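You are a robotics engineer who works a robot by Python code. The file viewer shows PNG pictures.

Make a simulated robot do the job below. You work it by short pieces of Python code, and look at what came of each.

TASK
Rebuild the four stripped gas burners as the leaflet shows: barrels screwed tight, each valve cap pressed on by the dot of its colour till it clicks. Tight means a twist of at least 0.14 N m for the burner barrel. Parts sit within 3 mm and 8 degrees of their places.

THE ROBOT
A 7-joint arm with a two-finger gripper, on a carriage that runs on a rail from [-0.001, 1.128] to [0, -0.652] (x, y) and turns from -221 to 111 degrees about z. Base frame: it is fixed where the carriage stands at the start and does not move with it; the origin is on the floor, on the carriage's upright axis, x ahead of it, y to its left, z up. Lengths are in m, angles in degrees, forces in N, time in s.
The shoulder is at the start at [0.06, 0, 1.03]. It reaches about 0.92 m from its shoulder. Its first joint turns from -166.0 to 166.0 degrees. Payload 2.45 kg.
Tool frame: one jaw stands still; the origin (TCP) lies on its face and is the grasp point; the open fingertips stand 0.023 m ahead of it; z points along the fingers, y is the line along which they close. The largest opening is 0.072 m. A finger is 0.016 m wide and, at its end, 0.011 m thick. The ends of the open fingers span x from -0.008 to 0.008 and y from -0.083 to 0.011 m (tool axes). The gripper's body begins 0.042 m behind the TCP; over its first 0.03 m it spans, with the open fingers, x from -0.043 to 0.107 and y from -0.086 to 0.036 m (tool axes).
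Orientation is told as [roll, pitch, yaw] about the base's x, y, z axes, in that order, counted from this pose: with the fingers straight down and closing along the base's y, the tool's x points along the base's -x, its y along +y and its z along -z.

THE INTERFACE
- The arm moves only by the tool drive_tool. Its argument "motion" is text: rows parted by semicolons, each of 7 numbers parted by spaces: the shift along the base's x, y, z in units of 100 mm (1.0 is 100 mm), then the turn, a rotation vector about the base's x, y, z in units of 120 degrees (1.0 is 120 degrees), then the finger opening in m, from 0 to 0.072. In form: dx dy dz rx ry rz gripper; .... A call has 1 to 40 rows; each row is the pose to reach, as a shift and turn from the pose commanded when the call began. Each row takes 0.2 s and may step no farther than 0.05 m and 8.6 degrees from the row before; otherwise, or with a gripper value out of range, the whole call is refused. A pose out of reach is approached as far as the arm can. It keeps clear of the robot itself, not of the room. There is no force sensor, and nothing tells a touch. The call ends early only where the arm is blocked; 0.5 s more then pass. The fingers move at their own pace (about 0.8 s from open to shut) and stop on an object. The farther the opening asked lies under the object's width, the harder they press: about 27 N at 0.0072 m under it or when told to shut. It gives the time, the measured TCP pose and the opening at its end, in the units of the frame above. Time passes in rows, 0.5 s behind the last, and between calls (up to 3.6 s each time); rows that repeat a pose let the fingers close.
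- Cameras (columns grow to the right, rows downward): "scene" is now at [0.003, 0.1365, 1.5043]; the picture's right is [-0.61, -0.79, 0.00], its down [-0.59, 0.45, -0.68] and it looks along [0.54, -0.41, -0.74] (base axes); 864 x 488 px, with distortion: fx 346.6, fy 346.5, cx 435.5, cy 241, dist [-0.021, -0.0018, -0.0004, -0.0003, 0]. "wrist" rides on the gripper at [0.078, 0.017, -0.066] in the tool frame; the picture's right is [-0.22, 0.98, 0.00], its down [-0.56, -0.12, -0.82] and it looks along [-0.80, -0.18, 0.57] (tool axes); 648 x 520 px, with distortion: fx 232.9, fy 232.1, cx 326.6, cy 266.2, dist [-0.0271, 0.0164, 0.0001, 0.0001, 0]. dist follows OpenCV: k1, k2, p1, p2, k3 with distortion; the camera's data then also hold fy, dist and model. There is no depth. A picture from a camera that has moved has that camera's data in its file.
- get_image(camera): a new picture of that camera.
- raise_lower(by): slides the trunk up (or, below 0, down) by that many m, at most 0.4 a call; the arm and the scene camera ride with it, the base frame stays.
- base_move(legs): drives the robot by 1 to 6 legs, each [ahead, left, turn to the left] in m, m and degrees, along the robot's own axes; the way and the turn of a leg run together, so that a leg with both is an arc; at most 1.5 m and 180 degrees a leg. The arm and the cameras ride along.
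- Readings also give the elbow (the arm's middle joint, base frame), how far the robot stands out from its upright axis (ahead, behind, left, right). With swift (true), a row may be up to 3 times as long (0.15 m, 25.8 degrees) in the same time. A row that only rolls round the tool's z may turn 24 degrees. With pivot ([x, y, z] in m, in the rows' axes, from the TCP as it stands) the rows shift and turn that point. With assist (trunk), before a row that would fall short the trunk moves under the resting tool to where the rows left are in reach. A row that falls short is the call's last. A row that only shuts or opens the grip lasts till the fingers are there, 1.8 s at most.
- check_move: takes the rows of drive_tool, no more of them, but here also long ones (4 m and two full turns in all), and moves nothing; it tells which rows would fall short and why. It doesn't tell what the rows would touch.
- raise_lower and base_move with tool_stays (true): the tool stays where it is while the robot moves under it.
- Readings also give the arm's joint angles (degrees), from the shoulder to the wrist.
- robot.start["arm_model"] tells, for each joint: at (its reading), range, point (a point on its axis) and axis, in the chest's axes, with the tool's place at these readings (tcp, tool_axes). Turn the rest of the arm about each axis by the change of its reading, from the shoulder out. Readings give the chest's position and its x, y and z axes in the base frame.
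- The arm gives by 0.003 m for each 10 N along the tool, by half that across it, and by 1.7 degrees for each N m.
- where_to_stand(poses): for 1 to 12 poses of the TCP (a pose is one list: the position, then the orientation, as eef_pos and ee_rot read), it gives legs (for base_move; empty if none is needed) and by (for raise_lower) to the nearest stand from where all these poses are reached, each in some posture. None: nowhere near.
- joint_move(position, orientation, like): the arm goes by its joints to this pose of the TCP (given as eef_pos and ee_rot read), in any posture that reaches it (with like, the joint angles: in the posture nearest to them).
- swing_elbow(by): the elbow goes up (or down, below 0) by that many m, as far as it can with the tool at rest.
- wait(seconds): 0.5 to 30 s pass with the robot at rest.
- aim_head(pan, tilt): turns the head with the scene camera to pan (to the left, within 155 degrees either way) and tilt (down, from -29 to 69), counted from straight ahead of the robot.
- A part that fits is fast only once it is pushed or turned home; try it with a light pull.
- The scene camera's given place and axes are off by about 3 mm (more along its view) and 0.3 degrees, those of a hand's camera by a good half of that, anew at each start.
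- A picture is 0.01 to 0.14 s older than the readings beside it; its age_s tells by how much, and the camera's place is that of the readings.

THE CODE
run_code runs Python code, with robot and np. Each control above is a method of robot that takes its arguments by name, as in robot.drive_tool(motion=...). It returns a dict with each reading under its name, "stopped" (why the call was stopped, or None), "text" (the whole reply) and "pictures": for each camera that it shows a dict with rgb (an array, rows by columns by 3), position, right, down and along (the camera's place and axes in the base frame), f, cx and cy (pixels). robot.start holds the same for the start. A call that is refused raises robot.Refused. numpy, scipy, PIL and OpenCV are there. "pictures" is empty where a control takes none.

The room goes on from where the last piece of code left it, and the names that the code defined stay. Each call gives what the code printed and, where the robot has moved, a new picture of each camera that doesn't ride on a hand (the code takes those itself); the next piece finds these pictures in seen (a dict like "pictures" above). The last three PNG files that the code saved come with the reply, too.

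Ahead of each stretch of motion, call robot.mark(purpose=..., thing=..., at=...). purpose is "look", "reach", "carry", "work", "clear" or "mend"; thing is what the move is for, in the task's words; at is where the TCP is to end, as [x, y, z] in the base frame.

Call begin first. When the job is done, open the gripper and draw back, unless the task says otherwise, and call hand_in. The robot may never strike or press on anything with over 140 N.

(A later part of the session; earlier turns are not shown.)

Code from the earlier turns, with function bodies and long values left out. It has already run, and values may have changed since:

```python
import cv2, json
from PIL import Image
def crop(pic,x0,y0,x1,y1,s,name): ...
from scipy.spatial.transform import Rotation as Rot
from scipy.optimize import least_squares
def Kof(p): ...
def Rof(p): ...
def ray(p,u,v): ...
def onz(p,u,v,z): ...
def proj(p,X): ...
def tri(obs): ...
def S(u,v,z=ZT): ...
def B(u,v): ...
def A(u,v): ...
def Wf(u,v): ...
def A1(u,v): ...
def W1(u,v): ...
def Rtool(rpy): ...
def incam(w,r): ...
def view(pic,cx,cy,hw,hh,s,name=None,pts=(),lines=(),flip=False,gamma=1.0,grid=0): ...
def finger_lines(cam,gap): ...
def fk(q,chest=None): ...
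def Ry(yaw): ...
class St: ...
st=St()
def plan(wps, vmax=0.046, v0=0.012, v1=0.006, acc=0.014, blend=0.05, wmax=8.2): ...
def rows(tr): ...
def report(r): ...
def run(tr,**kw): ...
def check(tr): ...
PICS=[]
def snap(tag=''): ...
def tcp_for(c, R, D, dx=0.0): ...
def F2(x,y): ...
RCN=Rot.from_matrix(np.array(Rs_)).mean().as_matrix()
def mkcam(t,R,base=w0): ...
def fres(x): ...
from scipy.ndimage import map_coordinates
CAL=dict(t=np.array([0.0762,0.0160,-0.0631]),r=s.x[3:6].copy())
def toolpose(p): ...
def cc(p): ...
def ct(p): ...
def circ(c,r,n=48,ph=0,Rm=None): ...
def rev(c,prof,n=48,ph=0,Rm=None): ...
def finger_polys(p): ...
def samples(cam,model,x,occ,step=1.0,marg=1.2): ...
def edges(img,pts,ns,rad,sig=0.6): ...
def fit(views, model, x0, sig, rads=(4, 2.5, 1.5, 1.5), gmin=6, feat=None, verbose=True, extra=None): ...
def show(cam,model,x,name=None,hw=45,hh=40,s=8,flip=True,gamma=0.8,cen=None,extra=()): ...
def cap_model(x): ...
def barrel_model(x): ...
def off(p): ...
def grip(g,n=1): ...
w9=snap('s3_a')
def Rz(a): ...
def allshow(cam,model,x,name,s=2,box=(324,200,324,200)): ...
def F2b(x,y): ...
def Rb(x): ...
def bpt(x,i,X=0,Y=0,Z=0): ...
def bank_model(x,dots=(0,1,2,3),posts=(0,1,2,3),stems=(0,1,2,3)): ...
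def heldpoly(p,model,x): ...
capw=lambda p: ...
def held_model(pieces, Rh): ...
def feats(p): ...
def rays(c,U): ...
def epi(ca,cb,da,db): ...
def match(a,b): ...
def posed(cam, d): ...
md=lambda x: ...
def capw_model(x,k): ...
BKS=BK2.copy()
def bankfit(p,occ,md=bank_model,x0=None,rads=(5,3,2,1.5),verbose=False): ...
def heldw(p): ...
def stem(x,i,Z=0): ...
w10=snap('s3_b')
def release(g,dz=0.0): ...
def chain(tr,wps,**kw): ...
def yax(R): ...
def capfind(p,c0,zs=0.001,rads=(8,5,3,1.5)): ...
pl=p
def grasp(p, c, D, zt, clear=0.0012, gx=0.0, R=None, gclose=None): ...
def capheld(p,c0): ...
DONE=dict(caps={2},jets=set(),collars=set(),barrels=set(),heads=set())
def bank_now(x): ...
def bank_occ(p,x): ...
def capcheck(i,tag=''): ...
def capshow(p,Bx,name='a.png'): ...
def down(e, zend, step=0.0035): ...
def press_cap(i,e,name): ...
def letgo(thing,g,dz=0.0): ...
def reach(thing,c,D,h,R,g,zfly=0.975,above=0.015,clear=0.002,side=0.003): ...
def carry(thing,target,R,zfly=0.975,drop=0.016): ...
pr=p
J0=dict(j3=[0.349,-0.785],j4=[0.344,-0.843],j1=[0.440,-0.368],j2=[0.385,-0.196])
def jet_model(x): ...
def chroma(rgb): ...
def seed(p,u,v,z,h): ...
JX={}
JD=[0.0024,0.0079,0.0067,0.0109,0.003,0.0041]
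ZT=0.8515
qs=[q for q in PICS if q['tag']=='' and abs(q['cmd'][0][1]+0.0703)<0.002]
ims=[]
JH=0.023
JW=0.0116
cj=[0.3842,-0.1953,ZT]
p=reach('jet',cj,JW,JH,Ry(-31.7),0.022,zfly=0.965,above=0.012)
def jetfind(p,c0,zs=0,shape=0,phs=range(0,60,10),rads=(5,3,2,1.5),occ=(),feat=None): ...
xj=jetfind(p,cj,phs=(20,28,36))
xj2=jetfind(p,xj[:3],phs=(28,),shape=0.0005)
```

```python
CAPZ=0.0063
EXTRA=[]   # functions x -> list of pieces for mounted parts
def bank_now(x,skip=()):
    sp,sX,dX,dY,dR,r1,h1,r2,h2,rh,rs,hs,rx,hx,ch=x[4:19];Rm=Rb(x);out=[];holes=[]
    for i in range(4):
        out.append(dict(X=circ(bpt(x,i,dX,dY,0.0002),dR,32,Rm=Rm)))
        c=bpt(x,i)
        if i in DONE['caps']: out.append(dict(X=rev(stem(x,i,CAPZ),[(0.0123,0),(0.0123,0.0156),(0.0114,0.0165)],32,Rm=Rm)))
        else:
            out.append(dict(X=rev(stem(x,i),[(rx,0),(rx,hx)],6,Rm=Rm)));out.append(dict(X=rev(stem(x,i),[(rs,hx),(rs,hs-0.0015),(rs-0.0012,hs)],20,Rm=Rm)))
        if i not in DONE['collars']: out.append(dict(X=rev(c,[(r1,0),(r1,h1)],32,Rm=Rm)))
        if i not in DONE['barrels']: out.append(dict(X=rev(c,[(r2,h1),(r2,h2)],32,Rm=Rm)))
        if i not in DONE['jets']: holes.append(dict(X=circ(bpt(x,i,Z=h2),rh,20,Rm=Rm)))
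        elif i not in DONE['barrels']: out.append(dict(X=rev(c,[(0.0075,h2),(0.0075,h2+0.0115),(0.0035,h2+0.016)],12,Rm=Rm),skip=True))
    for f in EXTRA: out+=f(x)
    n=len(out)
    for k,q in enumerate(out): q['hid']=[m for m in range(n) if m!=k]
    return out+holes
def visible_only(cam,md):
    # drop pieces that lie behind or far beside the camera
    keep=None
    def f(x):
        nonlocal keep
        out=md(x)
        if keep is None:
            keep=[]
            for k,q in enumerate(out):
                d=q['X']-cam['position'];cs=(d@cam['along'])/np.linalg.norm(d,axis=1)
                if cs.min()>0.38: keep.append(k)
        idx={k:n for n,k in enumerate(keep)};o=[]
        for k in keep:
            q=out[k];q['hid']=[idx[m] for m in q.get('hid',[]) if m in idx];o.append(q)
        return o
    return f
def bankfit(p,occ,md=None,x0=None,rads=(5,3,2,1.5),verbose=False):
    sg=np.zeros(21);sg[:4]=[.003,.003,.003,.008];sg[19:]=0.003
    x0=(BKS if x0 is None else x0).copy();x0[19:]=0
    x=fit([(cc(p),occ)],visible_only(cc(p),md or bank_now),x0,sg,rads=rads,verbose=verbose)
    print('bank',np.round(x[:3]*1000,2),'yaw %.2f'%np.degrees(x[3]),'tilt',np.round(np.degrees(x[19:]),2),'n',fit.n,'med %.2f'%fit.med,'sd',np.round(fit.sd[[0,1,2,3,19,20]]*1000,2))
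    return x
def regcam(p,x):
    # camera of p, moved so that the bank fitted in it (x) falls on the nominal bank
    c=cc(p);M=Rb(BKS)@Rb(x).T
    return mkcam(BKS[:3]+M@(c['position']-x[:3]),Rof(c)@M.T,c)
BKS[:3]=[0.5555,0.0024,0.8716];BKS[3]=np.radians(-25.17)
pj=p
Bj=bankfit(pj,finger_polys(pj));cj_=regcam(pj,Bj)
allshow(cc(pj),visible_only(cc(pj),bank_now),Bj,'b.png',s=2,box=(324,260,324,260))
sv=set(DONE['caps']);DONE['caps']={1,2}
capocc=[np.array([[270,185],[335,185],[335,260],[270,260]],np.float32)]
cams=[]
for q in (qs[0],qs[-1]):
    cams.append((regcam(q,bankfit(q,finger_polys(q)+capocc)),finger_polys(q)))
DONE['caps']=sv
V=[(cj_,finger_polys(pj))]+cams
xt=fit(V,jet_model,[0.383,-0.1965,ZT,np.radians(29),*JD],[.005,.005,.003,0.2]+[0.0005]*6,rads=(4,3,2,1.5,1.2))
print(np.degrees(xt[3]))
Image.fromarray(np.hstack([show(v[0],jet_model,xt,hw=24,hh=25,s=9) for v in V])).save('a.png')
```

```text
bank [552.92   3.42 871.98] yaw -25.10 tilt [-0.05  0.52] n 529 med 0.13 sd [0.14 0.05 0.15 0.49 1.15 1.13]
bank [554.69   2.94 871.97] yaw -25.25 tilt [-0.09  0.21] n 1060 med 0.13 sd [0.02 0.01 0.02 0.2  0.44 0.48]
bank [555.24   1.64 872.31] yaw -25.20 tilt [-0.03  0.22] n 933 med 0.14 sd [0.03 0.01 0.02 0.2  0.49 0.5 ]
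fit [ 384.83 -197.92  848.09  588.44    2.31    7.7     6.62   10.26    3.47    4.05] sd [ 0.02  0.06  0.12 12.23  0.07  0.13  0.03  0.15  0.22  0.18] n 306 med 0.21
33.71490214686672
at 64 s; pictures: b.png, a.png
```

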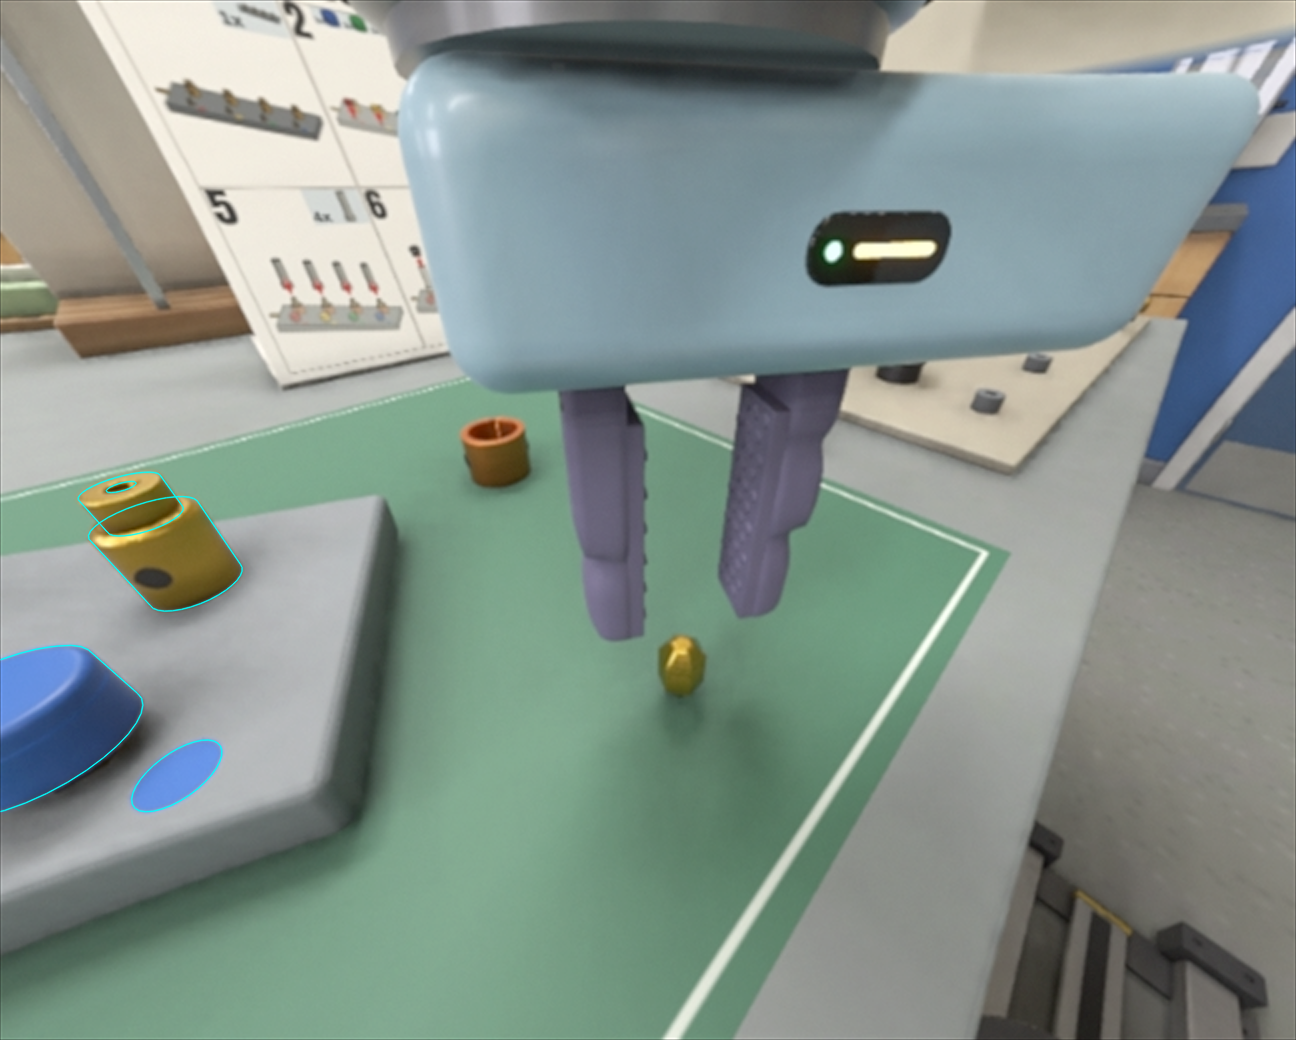

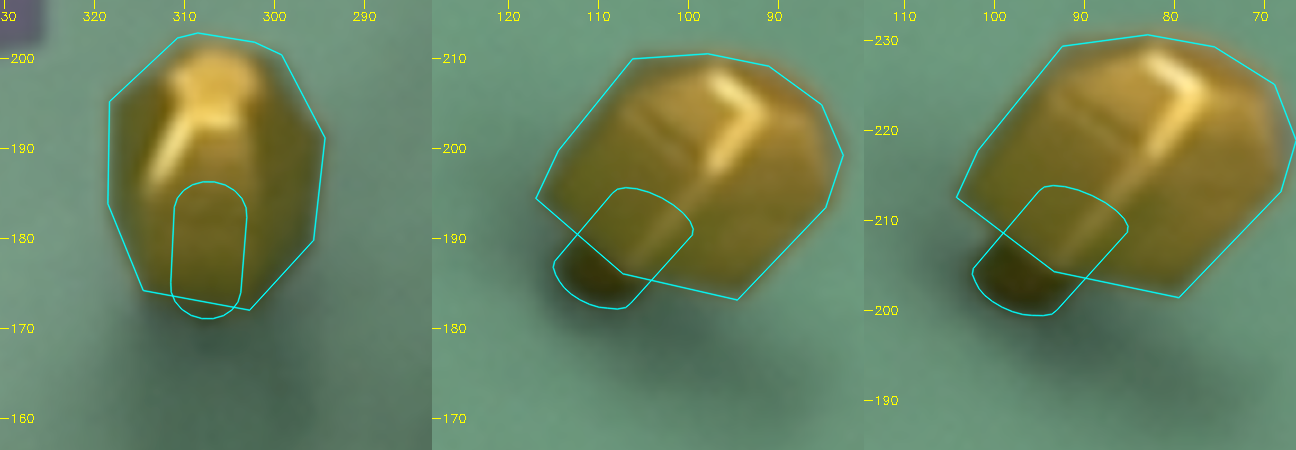

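```python
tl=np.radians([-0.07,0.19,0]);Rt_=Ry(-25.2)
Rc_old=Rot.from_rotvec(CAL['r']).as_matrix()@RCN
M=Rot.from_rotvec(-(Rt_.T@tl)).as_matrix()      # turn of the camera in tool axes
Rc_new=Rc_old@M.T
ref=np.array([0.003,-0.008,0.023])
CAL['t']=ref+M@(CAL['t']-ref);CAL['r']=Rot.from_matrix(Rc_new@RCN.T).as_rotvec();print(CAL)
def bankfit(p,occ,md=None,x0=None,rads=(5,3,2,1.5),verbose=False,ts=0.0012):
    sg=np.zeros(21);sg[:4]=[.003,.003,.003,.005];sg[19:]=ts
    x0=(BKS if x0 is None else x0).copy();x0[19:]=0
    x=fit([(cc(p),occ)],visible_only(cc(p),md or bank_now),x0,sg,rads=rads,verbose=verbose)
    print('bank',np.round(x[:3]*1000,2),'yaw %.2f'%np.degrees(x[3]),'tilt',np.round(np.degrees(x[19:]),2),'n',fit.n,'med %.2f'%fit.med)
    return x
Bj=bankfit(pj,finger_polys(pj),ts=0.0004);cj_=regcam(pj,Bj)
DONE['caps']={1,2};cams=[(regcam(q,bankfit(q,finger_polys(q)+capocc)),finger_polys(q)) for q in (qs[0],qs[-1])]
DONE['caps']=set();c9r=regcam(w9,bankfit(w9,finger_polys(w9)+capocc));DONE['caps']=sv
V=[(cj_,finger_polys(pj))]+cams
xt=fit(V,jet_model,xt,[.005,.005,.003,0.2]+[0.0005]*6,rads=(3,2,1.5,1.2))
# white border lines of the mat as a thin strip model: near line x=x0+a*(y-y0), right line
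def lines_model(x):
    cx_,cy_,z,a,wd=x;R=Rz(a);c=np.array([cx_,cy_,z]);out=[]
    for k in range(8):
        for e1,e2 in ((np.array([0,1.,0]),np.array([1.,0,0])),(np.array([1.,0,0]),np.array([0,1.,0]))):
            s0,s1=0.01+0.04*k,0.05+0.04*k
            X=np.array([e1*s+e2*t for s in(s0,s1) for t in(-wd/2,wd/2)])@R.T+c
            out.append(dict(X=X,ax=R@e1))
    return out
def linepts(cam,x,occ):
    out=[]
    for e in ((0,1,0),(1,0,0)):
        S_=np.array([x[:3]+Rz(x[3])@np.array(e)*s for s in np.arange(0.01,0.33,0.003)])
        d=S_-cam['position'];S_=S_[(d@cam['along'])/np.linalg.norm(d,axis=1)>0.45]
        if len(S_)<5: continue
        U=proj(cam,S_);Tn=np.gradient(U,axis=0);Tn/=np.linalg.norm(Tn,axis=1)[:,None];N=np.c_[-Tn[:,1],Tn[:,0]]
        ts=np.arange(-7,7.01,0.125);g=cam['rgb'][...,0].astype(float)
        for X,u,n in zip(S_,U,N):
            if not(8<u[0]<640 and 8<u[1]<325) or any(cv2.pointPolygonTest(o,(float(u[0]),float(u[1])),True)>-8 for o in occ):continue
            pr_=map_coordinates(g,[u[1]+n[1]*ts,u[0]+n[0]*ts],order=1);k=pr_.argmax()
            if pr_[k]<170 or k<16 or k>len(ts)-17:continue
            wgt=np.clip(pr_-(pr_[k]-35),0,None)*(np.abs(ts-ts[k])<3)
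            if pr_[max(k-24,0)]>pr_[k]-40 and pr_[min(k+24,len(ts)-1)]>pr_[k]-40: continue
            out.append((e,np.linalg.norm(X-x[:3]),u+n*(wgt@ts)/wgt.sum(),n))
    return out
xl=np.r_[onz(cj_,*F2(984,553),0.849),np.radians(0.5)];print(xl)
CV=[(cj_,finger_polys(pj)),(cams[0][0],cams[0][1]+capocc),(c9r,finger_polys(w9)+capocc)]
for it in range(3):
    LP=[linepts(c,xl,o) for c,o in CV]
    def lres(x): return np.concatenate([((np.atleast_2d(proj(c,[x[:3]+Rz(x[3])@np.array(e)*s for e,s,_,_ in L]))-np.array([l[2] for l in L]))*np.array([l[3] for l in L])).sum(1) for (c,o),L in zip(CV,LP) if L])
    sl=least_squares(lres,xl,loss='soft_l1',f_scale=0.3,x_scale=1e-3);xl=sl.x;print(xl,[len(L) for L in LP],np.median(np.abs(sl.fun)))
```

```text
{'t': array([ 0.0764,  0.0158, -0.063 ]), 'r': array([ 0.001 , -0.0025, -0.0005])}
bank [553.56   3.4  872.94] yaw -25.19 tilt [0.01 0.03] n 528 med 0.13
bank [554.77   2.97 872.4 ] yaw -25.25 tilt [-0.02  0.02] n 1061 med 0.14
bank [555.28   1.64 872.74] yaw -25.20 tilt [0.03 0.03] n 935 med 0.14
bank [553.7    2.67 872.5 ] yaw -25.17 tilt [-0.02  0.01] n 1263 med 0.13
fit [ 384.8  -198.55  847.66  587.61    2.33    7.74    6.65   10.39    3.52    3.9 ] sd [ 0.02  0.05  0.12 10.98  0.07  0.13  0.03  0.14  0.19  0.16] n 302 med 0.17
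[ 0.3398 -0.3324  0.849   0.0087]
[ 0.3397 -0.333   0.8492  0.0019] [73, 1, 0] 0.021530963721703683
[ 0.3397 -0.3339  0.8487  0.002 ] [76, 1, 0] 0.022105595547766532
[ 0.3397 -0.3338  0.8487  0.002 ] [74, 0, 0] 0.01979418782714138
at 64 s; pictures: none, as the robot has not moved
```

```python
def collar_model(x): # x,y,z,ro,h,ri
    return [dict(X=rev(x[:3],[(x[3],0),(x[3],x[4]-0.0006),(x[3]-0.0006,x[4])])),dict(X=circ(np.r_[x[:2],x[2]+x[4]],x[5],40))]
x1=fit([(cc(pr),finger_polys(pr))],collar_model,[0.4735,-0.623,0.856,0.016,0.023,0.012],[.005,.005,0,.002,.002,.002],rads=(12,8,4,2,1.5))
x2=fit([(cc(pr),finger_polys(pr))],collar_model,[0.4235,-0.647,0.856,*x1[3:]],[.005,.005,0,.002,.002,.002],rads=(12,8,4,2,1.5))
a=show(cc(pr),collar_model,x1,hw=70,hh=70,s=4);b=show(cc(pr),collar_model,x2,hw=70,hh=70,s=4)
Image.fromarray(np.hstack([a,b])).save('b.png')
p4occ=lambda c:samples(c,lambda x:[dict(X=rev(bpt(x,3),[(0.0125,0),(0.0125,0.027),(0.009,0.037)]))],BKS,[])[1]
CV2=[(c,o+p4occ(c)) for c,o in CV]
x4=fit(CV2,collar_model,[0.543,-0.227,0.849,*x1[3:]],[.005,.005,.004,.001,.001,.001],rads=(5,3,2,1.5))
Image.fromarray(np.hstack([show(c,collar_model,x4,hw=26,hh=26,s=8) for c,o in CV2])).save('a.png')
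```

```text
fit [ 470.42 -621.47  856.     12.2    28.02   12.1 ] sd [0.07 0.05 0.   0.04 0.24 0.03] n 391 med 0.35
fit [ 423.84 -643.77  856.     11.38   32.42   11.14] sd [0.02 0.04 0.   0.03 0.1  0.01] n 484 med 0.26
fit [ 537.32 -225.73  846.98   14.07   25.26   11.11] sd [0.18 0.16 0.17 0.11 0.15 0.13] n 227 med 0.32
at 64 s; pictures: b.png, a.png
```

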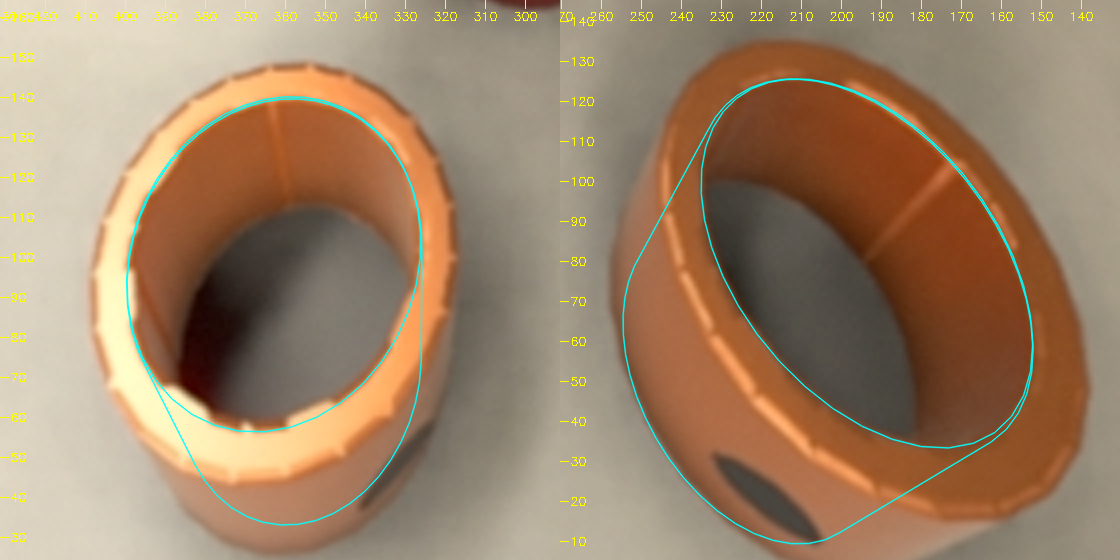

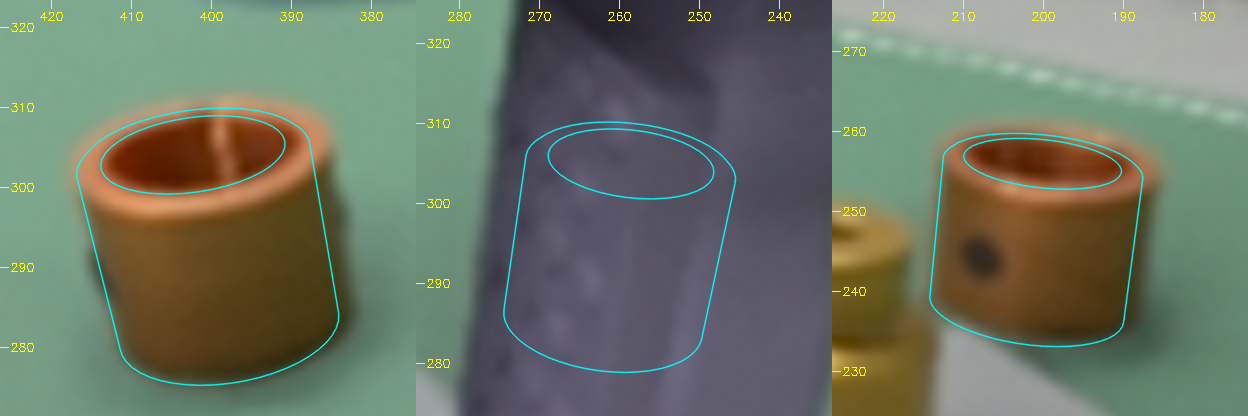

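```python
CD=[0.0153,0.025,0.0119]
def tcen(c,u,v,z,h): return np.r_[onz(c,u,v,z+h)[:2],z]
x1=fit([(cc(pr),finger_polys(pr))],collar_model,[*tcen(cc(pr),362,101,0.856,0.025),*CD],[.005,.005,0,.001,.002,.001],rads=(3,3,2,1.5))
x2=fit([(cc(pr),finger_polys(pr))],collar_model,[*tcen(cc(pr),196,85,0.856,0.025),*x1[3:]],[.005,.005,0,.001,.002,.001],rads=(4,3,2,1.5))
a=show(cc(pr),collar_model,x1,hw=70,hh=70,s=4);b=show(cc(pr),collar_model,x2,hw=70,hh=70,s=4)
Image.fromarray(np.hstack([a,b])).save('b.png')
CV3=[CV2[0],CV2[2]]
x4=fit(CV3,collar_model,[0.5365,-0.2275,0.8485,*x1[3:]],[.005,.005,.004,.0003,.0003,.0003],rads=(2,2,1.5,1.2))
Image.fromarray(np.hstack([show(c,collar_model,x4,hw=26,hh=26,s=10) for c,o in CV3])).save('a.png')
```

```text
fit [ 471.2  -622.1   856.     15.18   25.5    12.48] sd [0.05 0.03 0.   0.04 0.17 0.02] n 509 med 0.29
fit [ 422.11 -647.78  856.     15.64   25.2    12.34] sd [0.01 0.03 0.   0.02 0.07 0.01] n 608 med 0.17
fit [ 536.7  -226.67  847.68   15.26   24.8    11.57] sd [0.12 0.09 0.11 0.05 0.1  0.08] n 264 med 0.19
at 64 s; pictures: b.png, a.png
```

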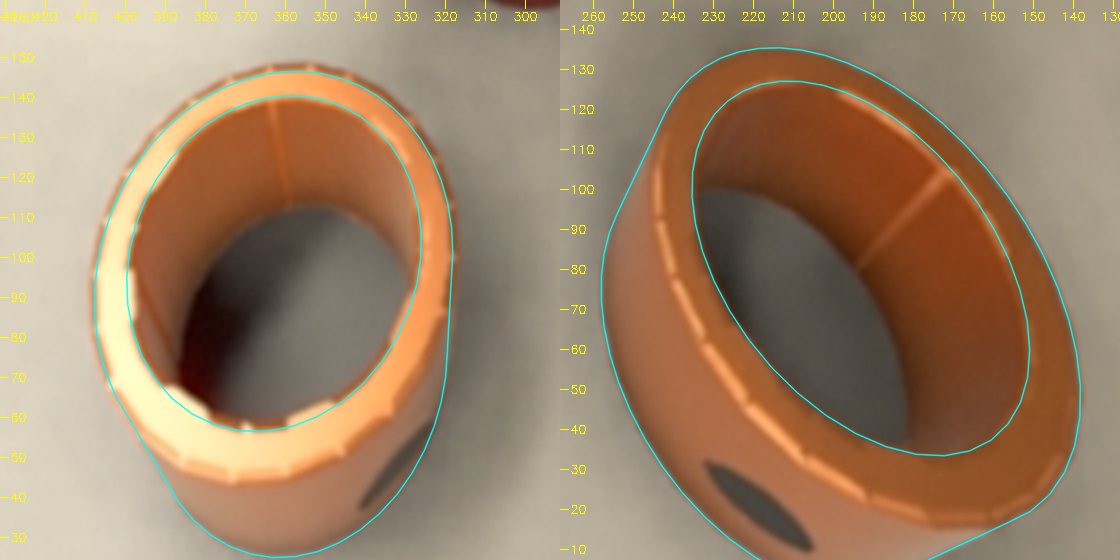

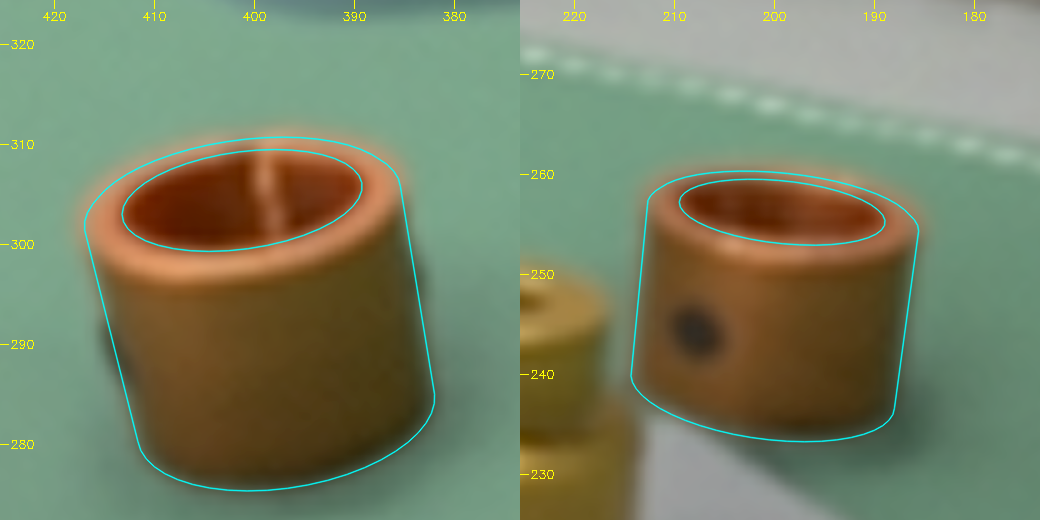

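```python
JD=[0.00235,0.0078,0.00665,0.0104,0.0035,0.0039];JW=0.0115
def unreg(p,cam,X):  # point given in the registered camera's world -> picture's own world
    c=cc(p);return c['position']+Rof(c).T@(Rof(cam)@(np.array(X)-cam['position']))
cjw=unreg(pj,cj_,xt[:3]);print(cjw)
BKS[2]=0.872;ZT=0.848
r=grasp(pj,cjw,JW,0.0105,clear=0.0013,R=Ry(-26.3),gclose=0.002)
p=snap('j2_held');pjh=p
Bh=bankfit(p,finger_polys(p),ts=0.0004);ch_=regcam(p,Bh)
xjh=fit([(ch_,finger_polys(p))],jet_model,[*xt[:2],ZT,np.radians(33.7),*JD],[.003,.003,0,0.05]+[0]*6,rads=(4,3,2,1.5))
pt,Rt=toolpose(p);print('in tool',Rt.T@(unreg(p,ch_,xjh[:3])-pt))
xjs=fit([(ch_,finger_polys(p))],jet_model,xjh,[.003,.003,0.003,0.05]+[0]*6,rads=(2,1.5));print('by size',Rt.T@(unreg(p,ch_,xjs[:3])-pt))
a=show(ch_,jet_model,xjh,hw=30,hh=35,s=10,gamma=0.6);b=view(p,*np.vstack(samples(ch_,jet_model,xjh,[])[1]).mean(0),30,35,10,flip=True,gamma=0.6)
Image.fromarray(np.hstack([a,b])).save('a.png')
```

```text
[ 0.3828 -0.1975  0.8491]
t 66.1 stop None cmd [ 0.3859 -0.1934  0.881 ] err mm [2.7 0.1 2.4] deg [0.22 0.   0.1 ] gap 0.014 q [-12.5, 28.4, 6.3, 137.2, -16.0, 17.0, 51.4] chest [0.0006, -0.3002, 1.0289]
bank [553.85   2.11 872.75] yaw -25.15 tilt [0.01 0.03] n 499 med 0.13
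fit [ 384.24 -198.77  848.    567.36    2.35    7.8     6.65   10.4     3.5     3.9 ] sd [ 0.14  0.24  0.   48.52  0.    0.    0.    0.    0.    0.  ] n 14 med 0.71
in tool [ 0.0017 -0.0067  0.0341]
fit [ 384.34 -198.81  847.82  543.73    2.35    7.8     6.65   10.4     3.5     3.9 ] sd [ 1.35  1.29  2.32 48.26  0.    0.    0.    0.    0.    0.  ] n 16 med 0.76
by size [ 0.0016 -0.0066  0.0342]
at 66 s; pictures: scene, a.png
```

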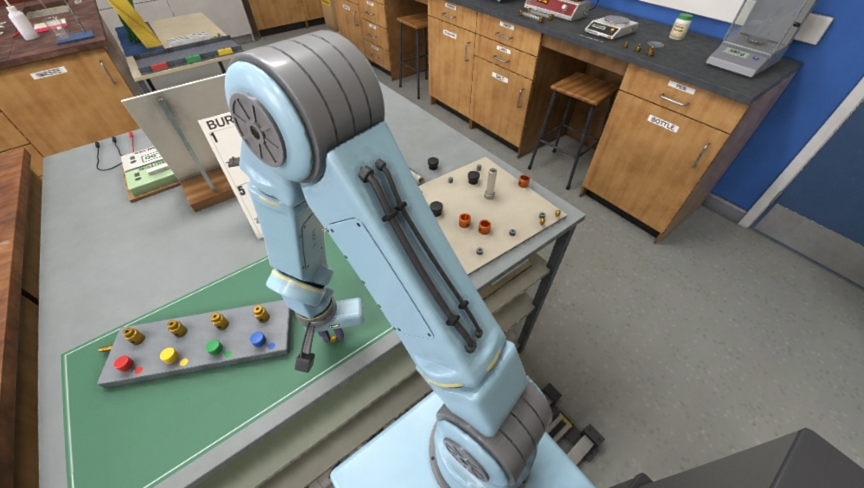

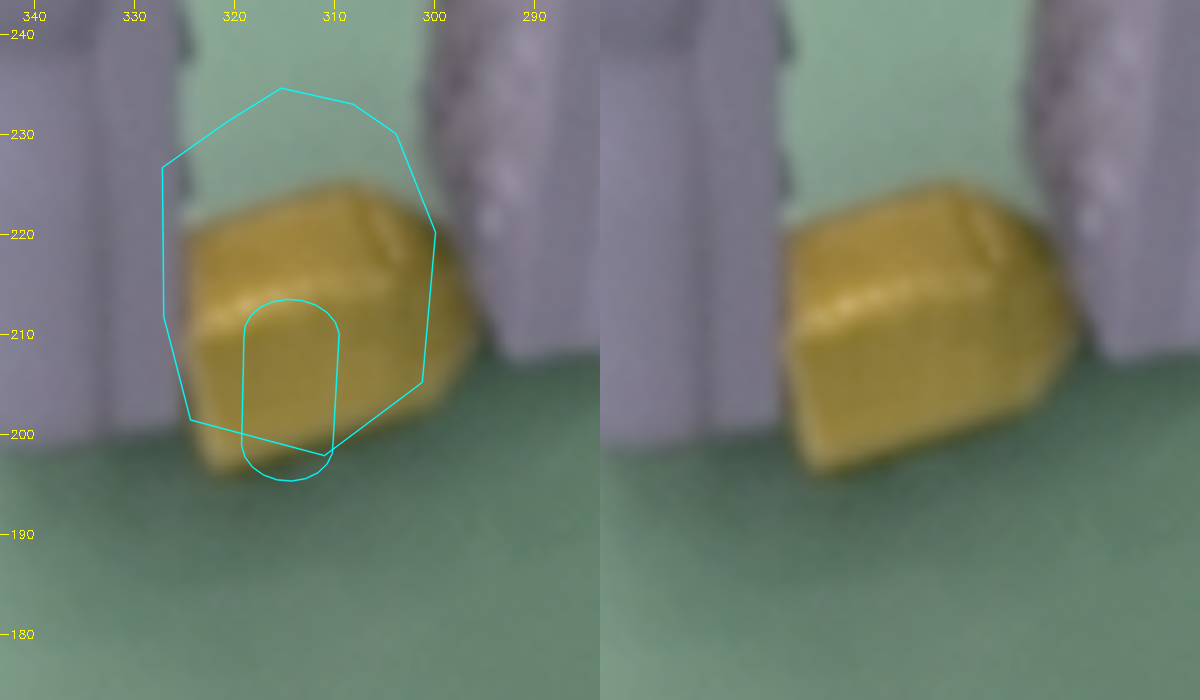

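```python
def lying_R(az,roll,el=0.0):
    u=np.array([np.cos(az)*np.cos(el),np.sin(az)*np.cos(el),np.sin(el)]);a=np.array([-np.sin(az),np.cos(az),0]);b=np.cross(u,a)
    return np.c_[a,b,u]@Rz(roll)
def jet_pieces(Rm,c):  # c: centre of the hex body
    rp,hp,R,hb,Rt_,ht=JD;c0=np.array(c)-Rm[:,2]*(hp+hb/2)
    return [dict(X=rev(c0,[(R,hp),(R,hp+hb),(Rt_,hp+hb+ht)],6,Rm=Rm),hid=[1]),dict(X=rev(c0,[(rp-0.0005,0),(rp,0.0006),(rp,hp+0.0002)],20,Rm=Rm),hid=[0])]
def jet_lying(x): return jet_pieces(lying_R(x[3],x[4],x[5]),x[:3])
p=snap('j2_fallen');Bh=bankfit(p,finger_polys(p),ts=0.0004);ch_=regcam(p,Bh)
c0=onz(ch_,313,211,ZT+0.00576)
xf=fit([(ch_,finger_polys(p))],jet_lying,[*c0,np.radians(-116),0,0],[.003,.003,0,0.3,0.0,0.0],rads=(4,3,2,1.5))
print(np.degrees(xf[3:]))
show(ch_,jet_lying,xf,'a.png',hw=40,hh=35,s=12,gamma=0.6)
view(seen['scene'],330,335,40,30,14,'b.png',gamma=0.8)
for yaw,pit in ((-116,45),(-116,40),(-90,45),(-60,45)):
    R=Rtool([0,pit,yaw]);T=xf[:3]-R@np.array([0,-0.008,0.016])
    print(yaw,pit,robot.check_move(motion=rows([(st.p+[0,0,0.08],st.R,0.022),(T+[0,0,0.04],R,0.022),(T,R,0.022)]))['text'])
```

```text
bank [553.81   2.12 872.77] yaw -25.14 tilt [0.01 0.03] n 497 med 0.13
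fit [  387.04  -201.15   853.76 -1921.18     0.       0.  ] sd [ 0.07  0.15  0.   18.47  0.    0.  ] n 46 med 0.31
[-110.0755    0.        0.    ]
-116 45 would fall short: row 2, 3 (row 2: joint 4 at its end (1 is at the shoulder); short by 0.007 m and 12.0 degrees; the last pose is in reach with the trunk moved by -0.15 m; with assist the robot looks for a place from which the rows are in reach)
-116 40 would fall short: row 2, 3 (row 2: joint 4 at its end (1 is at the shoulder); short by 0.005 m and 8.0 degrees; the last pose is in reach with the trunk moved by -0.15 m; with assist the robot looks for a place from which the rows are in reach)
-90 45 every row is in reach
-60 45 every row is in reach
at 66 s; pictures: scene, a.png, b.png
```

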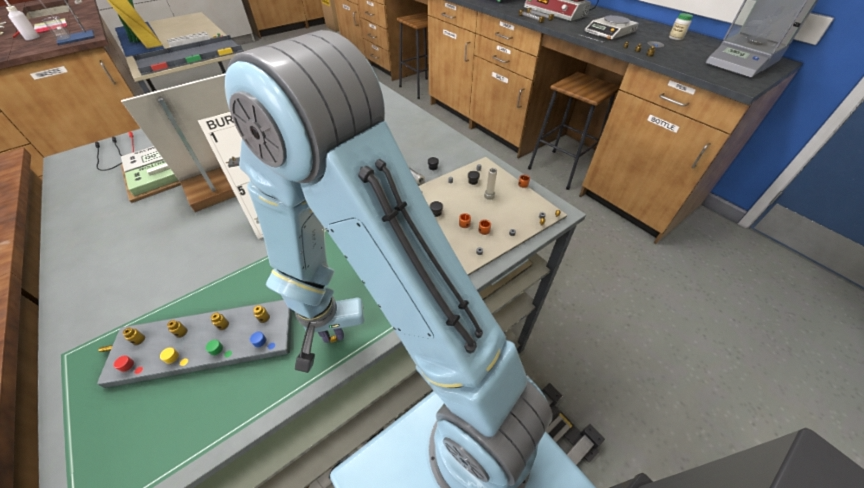

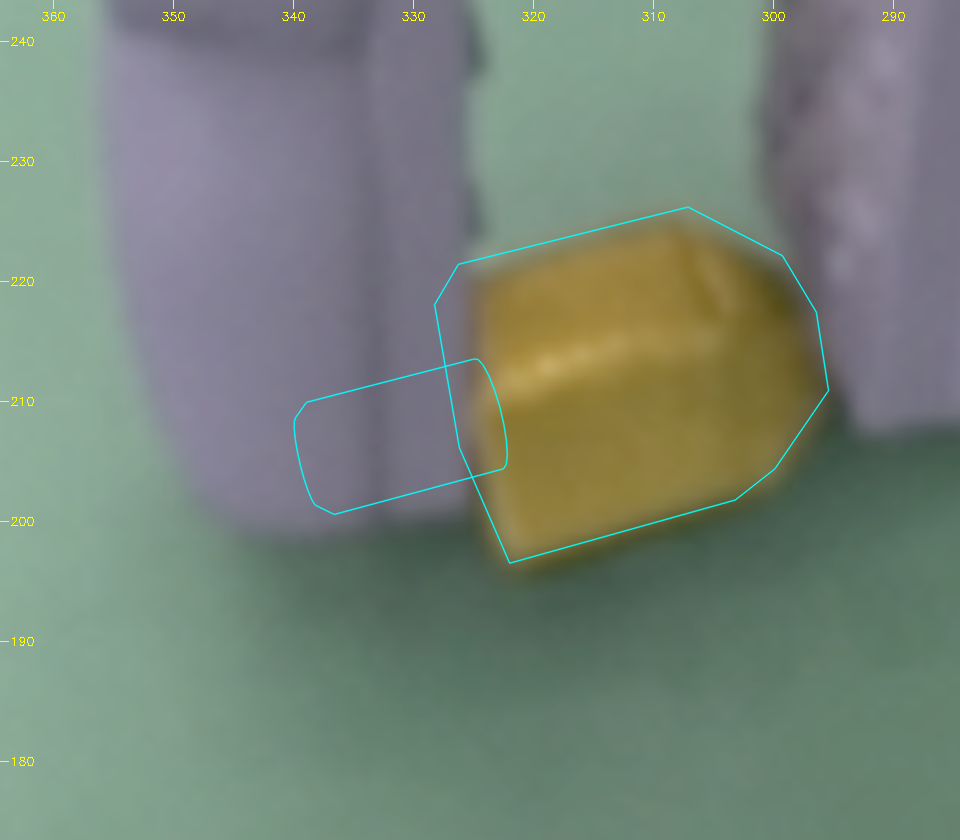

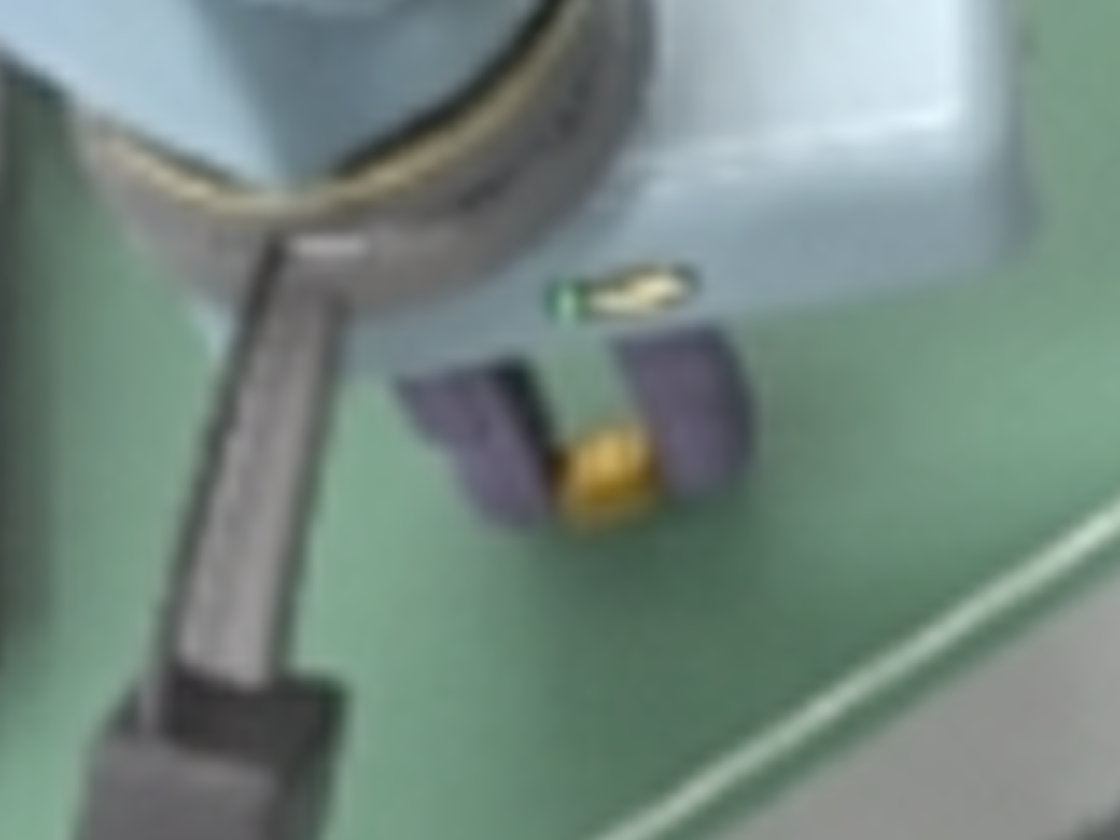

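```python
robot.mark(purpose='mend',thing='jet (tipped over)',at=[0.385,-0.195,0.88])
cen=unreg(p,ch_,xf[:3])-off(p)
tr=[];p0,R0_=st.p.copy(),st.R.copy()
for a,dz in zip((3,10,18,26,34,42,48,50),(0.0007,0.001,0.001,0.001,0.001,0.0005,-0.0005,-0.001)):
    M=Rz(np.radians(a));tr.append((cen+M@(p0-cen)+[0,0,dz],M@R0_,st.g))
r=run(tr+[(tr[-1][0],tr[-1][1],0.026)])
p=snap('j2_released')
Rg=Rtool([0,45,-66])
T=cen-Rg@np.array([0,-0.0115,0.016])+[0,0,0.03]
r=run(plan([(st.p+[0,0,0.04],),(T+[0,0,0.012],Rg),(T,)],blend=0.025))
p=snap('j2_lying')
view(PICS[-2],310,210,60,50,6,'b.png',flip=True,gamma=0.7)
view(p,324,260,324,260,2,'a.png',flip=True)
```

```text
t 68.2 stop None cmd [ 0.3796 -0.1949  0.88  ] err mm [1.6 1.  2.3] deg [ 0.26 -0.1   0.1 ] gap 0.0261 q [-3.4, 29.0, 17.6, 138.5, -36.7, 18.2, 21.7] chest [-0.0002, -0.2997, 1.0295]
t 71.8 stop None cmd [ 0.3994 -0.2067  0.894 ] err mm [-0.1  1.3  0.5] deg [ 0.27 -0.11 -0.11] gap 0.0261 q [30.1, 42.7, 33.7, 128.7, 19.2, 44.5, 26.2] chest [-0.0002, -0.2997, 1.0298]
at 72 s; pictures: scene, b.png, a.png
```

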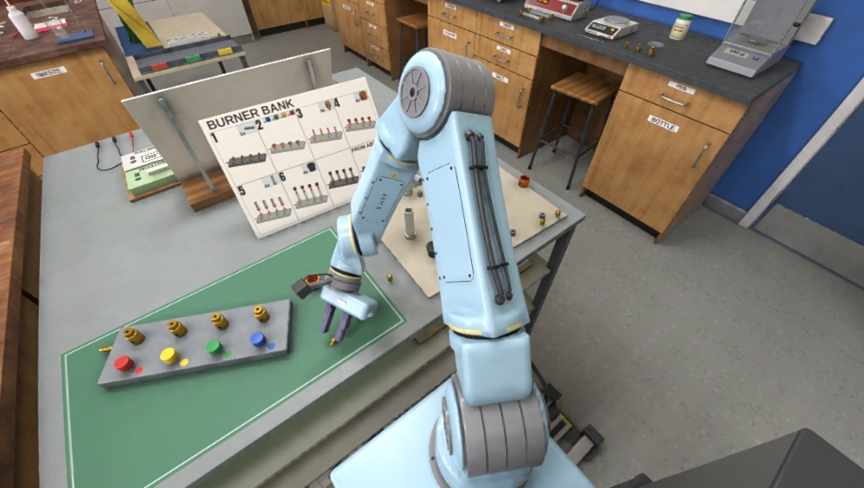

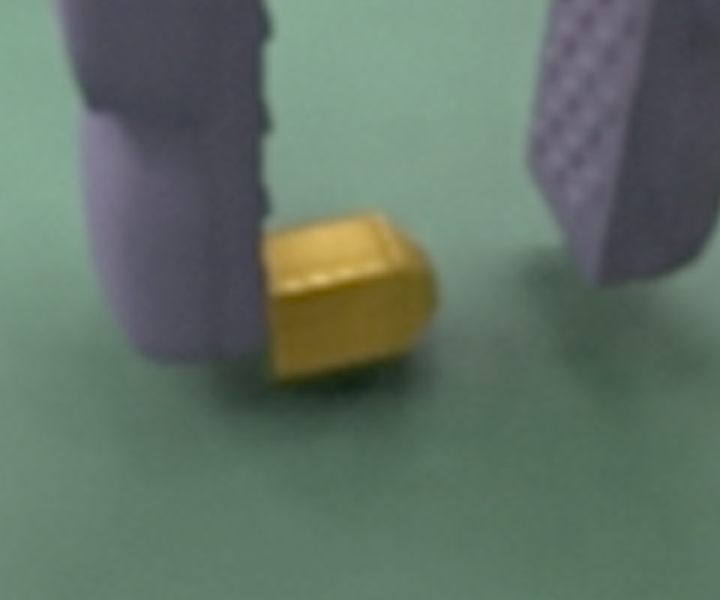

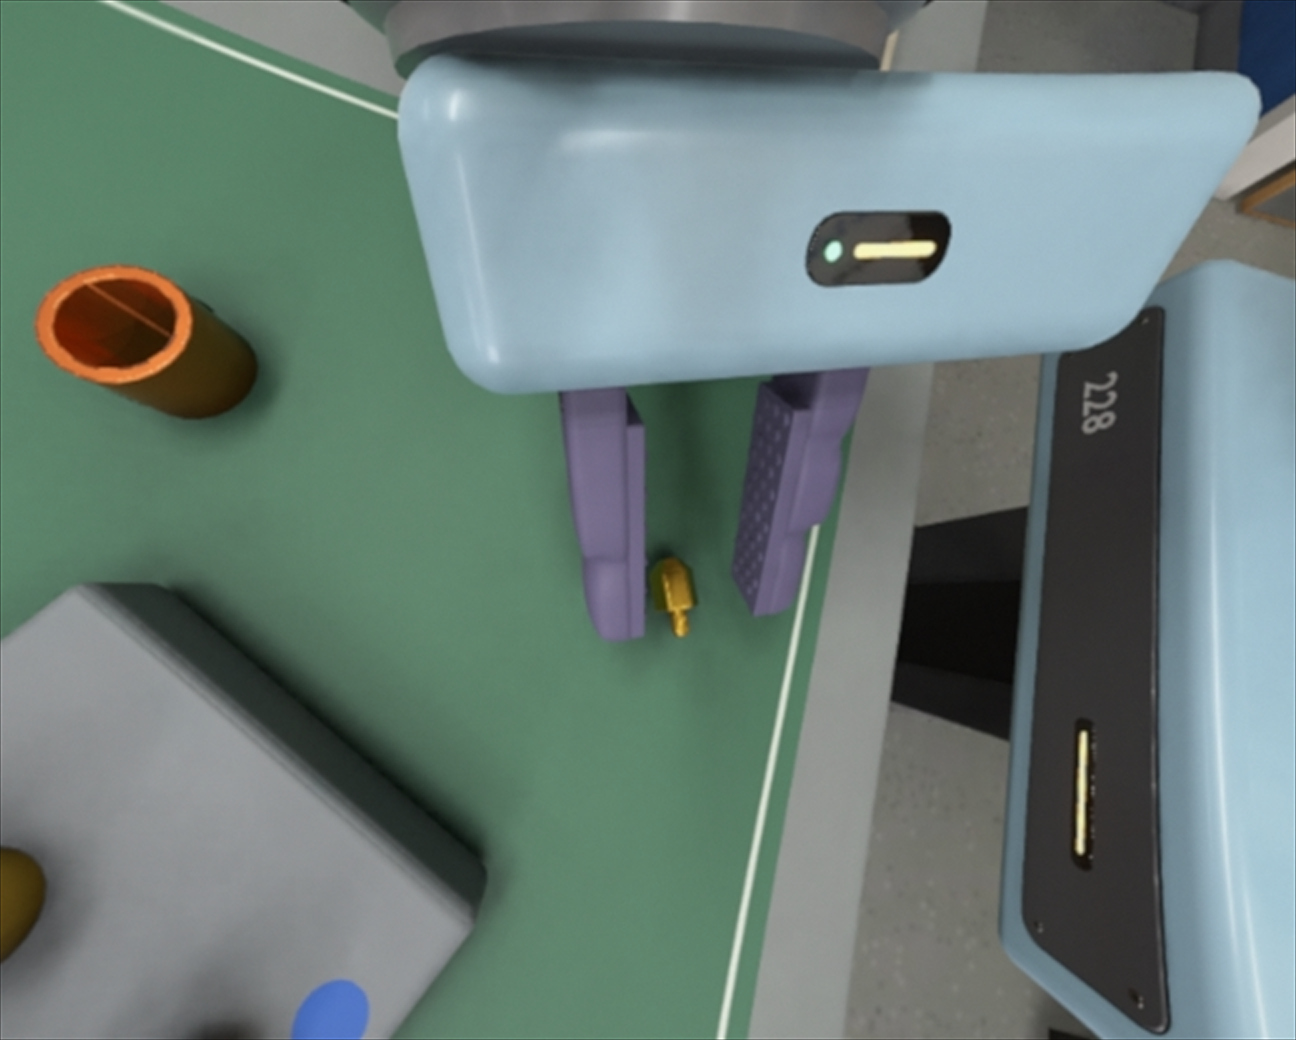

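```python
p=snap('j2_lying2');c=cc(p);print(off(p))
xc4=fit([(c,finger_polys(p))],collar_model,[*tcen(c,*F2(113,323),ZT,0.025),0.0154,0.025,0.012],[.005,.005,0.004,0,0,0.0005],rads=(3,3,2,1.5))
c0=onz(c,*F2(675,588),ZT+0.00576)
xf=fit([(c,finger_polys(p))],jet_lying,[*c0,np.radians(-66),0,0],[.003,.003,0,0.3,0.0,0.0],rads=(3,2,1.5));print(np.degrees(xf[3]))
xf2=fit([(c,finger_polys(p))],jet_lying,xf,[.003,.003,0.004,0.3,0.0,0.0],rads=(2,1.5))
a=show(c,jet_lying,xf,hw=30,hh=30,s=10,gamma=0.7);b=show(c,collar_model,xc4,hw=60,hh=60,s=5)
Image.fromarray(np.hstack([a,b])).save('a.png')
```

```text
[0.0006 0.0009 0.0026]
fit [ 535.09 -225.22  849.13   15.4    25.     12.13] sd [0.11 0.03 0.11 0.   0.   0.02] n 423 med 0.27
fit [  380.46  -200.02   853.76 -1185.56     0.       0.  ] sd [ 0.07  0.07  0.   12.28  0.    0.  ] n 76 med 0.28
-67.92758130196353
fit [  381.45  -199.76   857.66 -1181.06     0.       0.  ] sd [ 0.22  0.09  0.87 12.27  0.    0.  ] n 74 med 0.28
at 72 s; pictures: a.png
```

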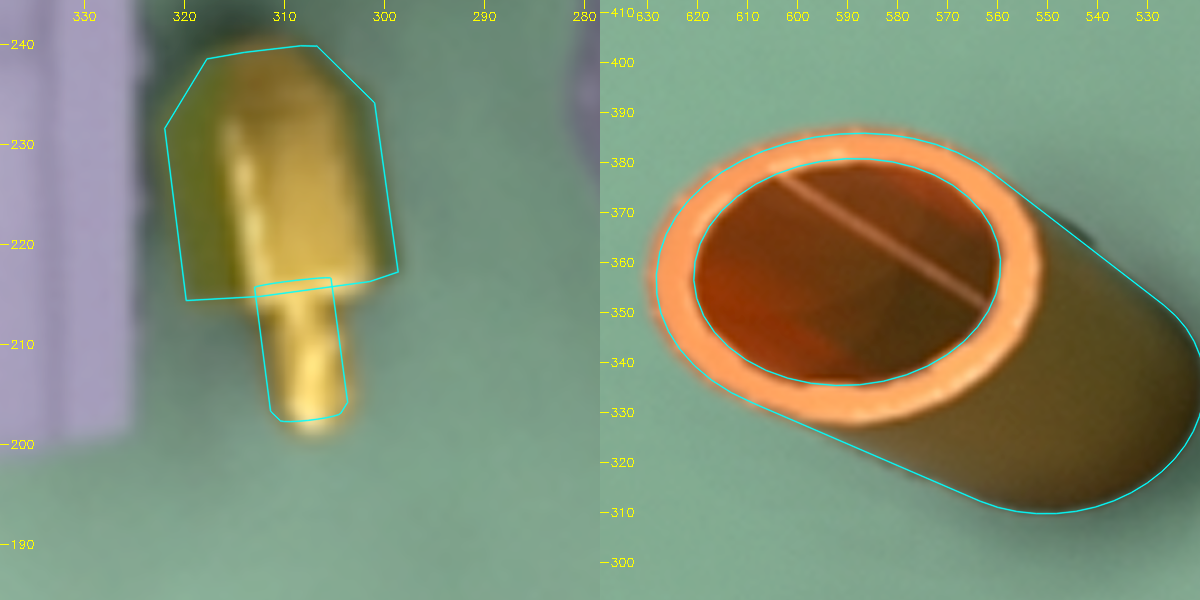

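```python
zm=0.8491
xf=fit([(c,finger_polys(p))],jet_lying,[*onz(c,*proj(c,xf[:3]),zm+0.00576),*xf[3:]],[.003,.003,0,0.3,0.0,0.0],rads=(2,1.5))
az=xf[3];u_=np.array([np.cos(az),np.sin(az),0]);Rg=Rtool([0,45,np.degrees(az)])
Apt=np.r_[xf[:2],zm+0.0007]+u_*0.004+yax(Rg)*(0.00665+0.002)
T=Apt-Rg@np.array([-0.008,0,0.023])-off(p);print(T-st.p)
robot.mark(purpose='mend',thing='jet (tipped over)',at=T.round(3).tolist())
tr=plan([(np.r_[T[:2],T[2]+0.017],Rg),(T,)],v0=0.008,v1=0.003,acc=0.004,blend=0.005)
r=run(tr+[(T,Rg,0.002)])
p=snap('j2_regrip');c=cc(p);print(off(p))
xc4=fit([(c,finger_polys(p))],collar_model,xc4,[.005,.005,0.004,0,0,0.0005],rads=(4,3,2,1.5))
view(p,312,215,40,35,12,'a.png',flip=True,gamma=0.7,grid=10)
```

```text
fit [  380.73  -199.94   854.86 -1180.48     0.       0.  ] sd [ 0.06  0.07  0.   12.55  0.    0.  ] n 76 med 0.28
[-0.0057 -0.0044 -0.0249]
t 73.5 stop None cmd [ 0.3937 -0.2111  0.8691] err mm [0.3 0.3 3.2] deg [0.08 0.34 0.42] gap 0.0126 q [30.4, 45.9, 32.6, 129.6, 21.0, 40.5, 25.2] chest [-0.0005, -0.2999, 1.0297]
[0.0008 0.0016 0.0045]
fit [ 533.82 -223.25  849.97   15.4    25.     12.37] sd [0.17 0.05 0.2  0.   0.   0.06] n 179 med 0.12
at 74 s; pictures: scene, a.png
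```

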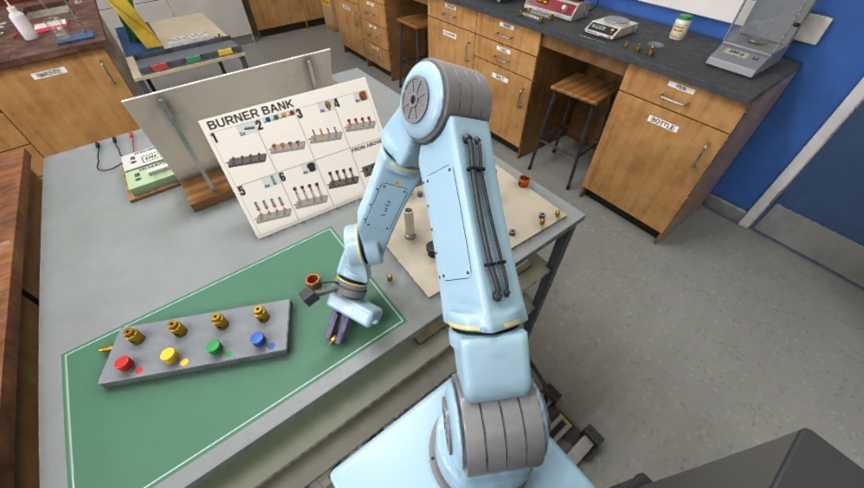

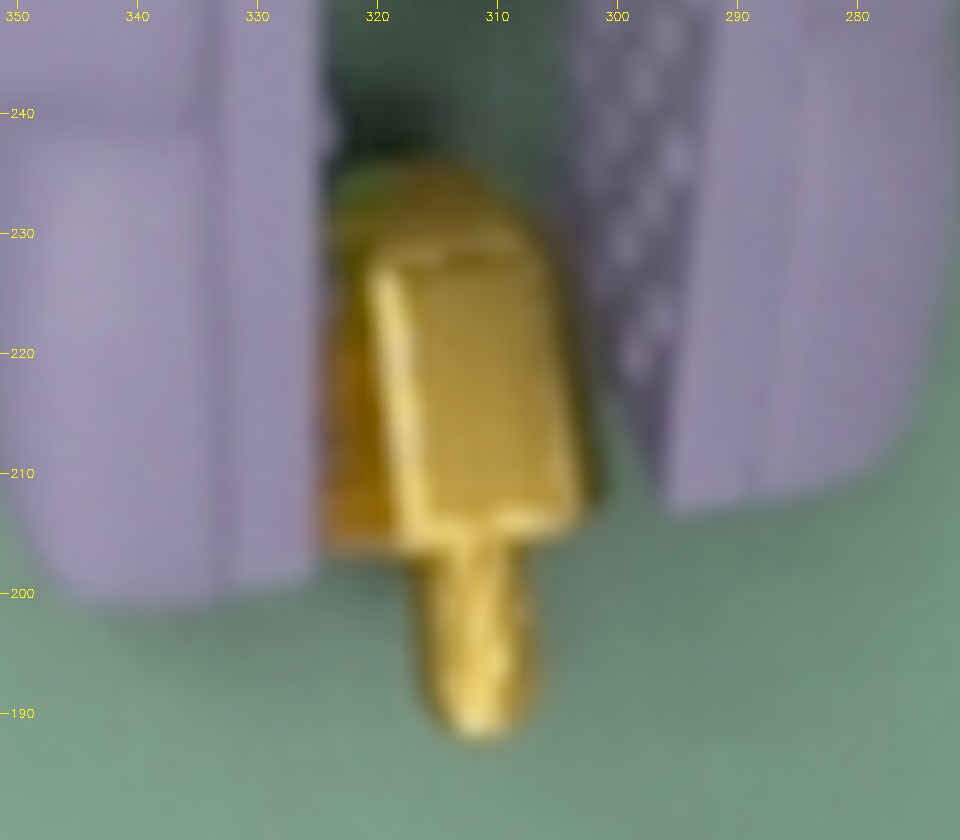

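```python
def jet_pieces(Rm,c,D=None):
    rp,hp,R,hb,Rt_,ht=JD if D is None else D;c0=np.array(c)-Rm[:,2]*(hp+hb/2)
    return [dict(X=rev(c0,[(R,hp),(R,hp+hb),(Rt_,hp+hb+ht)],6,Rm=Rm),hid=[1]),dict(X=rev(c0,[(rp-0.001,0),(rp,0.0012),(rp,hp+0.0002)],20,Rm=Rm),hid=[0])]
def jl2(x): return jet_pieces(lying_R(x[3],x[4],x[5]),x[:3],x[6:])
pjr=p
x0=np.r_[onz(c,313.5,216,0.8557),az,0,0,JD]
xs=fit([(c,finger_polys(p))],jl2,x0,[.003,.003,0,0.1,0.05,0.0,.0003,.0006,0,.0005,0,.0005],rads=(2.5,2,1.5),gmin=4)
pt,Rt=toolpose(p)
for z in (0.854,0.855,0.8557,0.857):
    X=onz(c,*proj(c,xs[:3]),z);print(z,'hex centre in tool',Rt.T@(X-pt)*1000)
print('corner A z',(pt+Rt@np.array([-0.008,0,0.023]))[2], np.degrees(xs[3:6]))
show(c,jl2,xs,'a.png',hw=35,hh=35,s=12,gamma=0.6)
```

```text
fit [  380.8   -197.55   855.7  -1199.4     -6.85     0.       2.07     8.       6.65    10.87     3.5      4.37] sd [ 0.28  0.19  0.   16.25 49.39  0.    0.27  0.12  0.    0.36  0.    0.36] n 40 med 0.13
0.854 hex centre in tool [-2.4522 -8.2306 25.4357]
0.855 hex centre in tool [-1.7845 -8.0273 24.6872]
0.8557 hex centre in tool [-1.3171 -7.885  24.1632]
0.857 hex centre in tool [-0.4491 -7.6207 23.1901]
corner A z 0.8517291173936578 [-68.7208  -0.3925   0.    ]
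at 74 s; pictures: a.png
```

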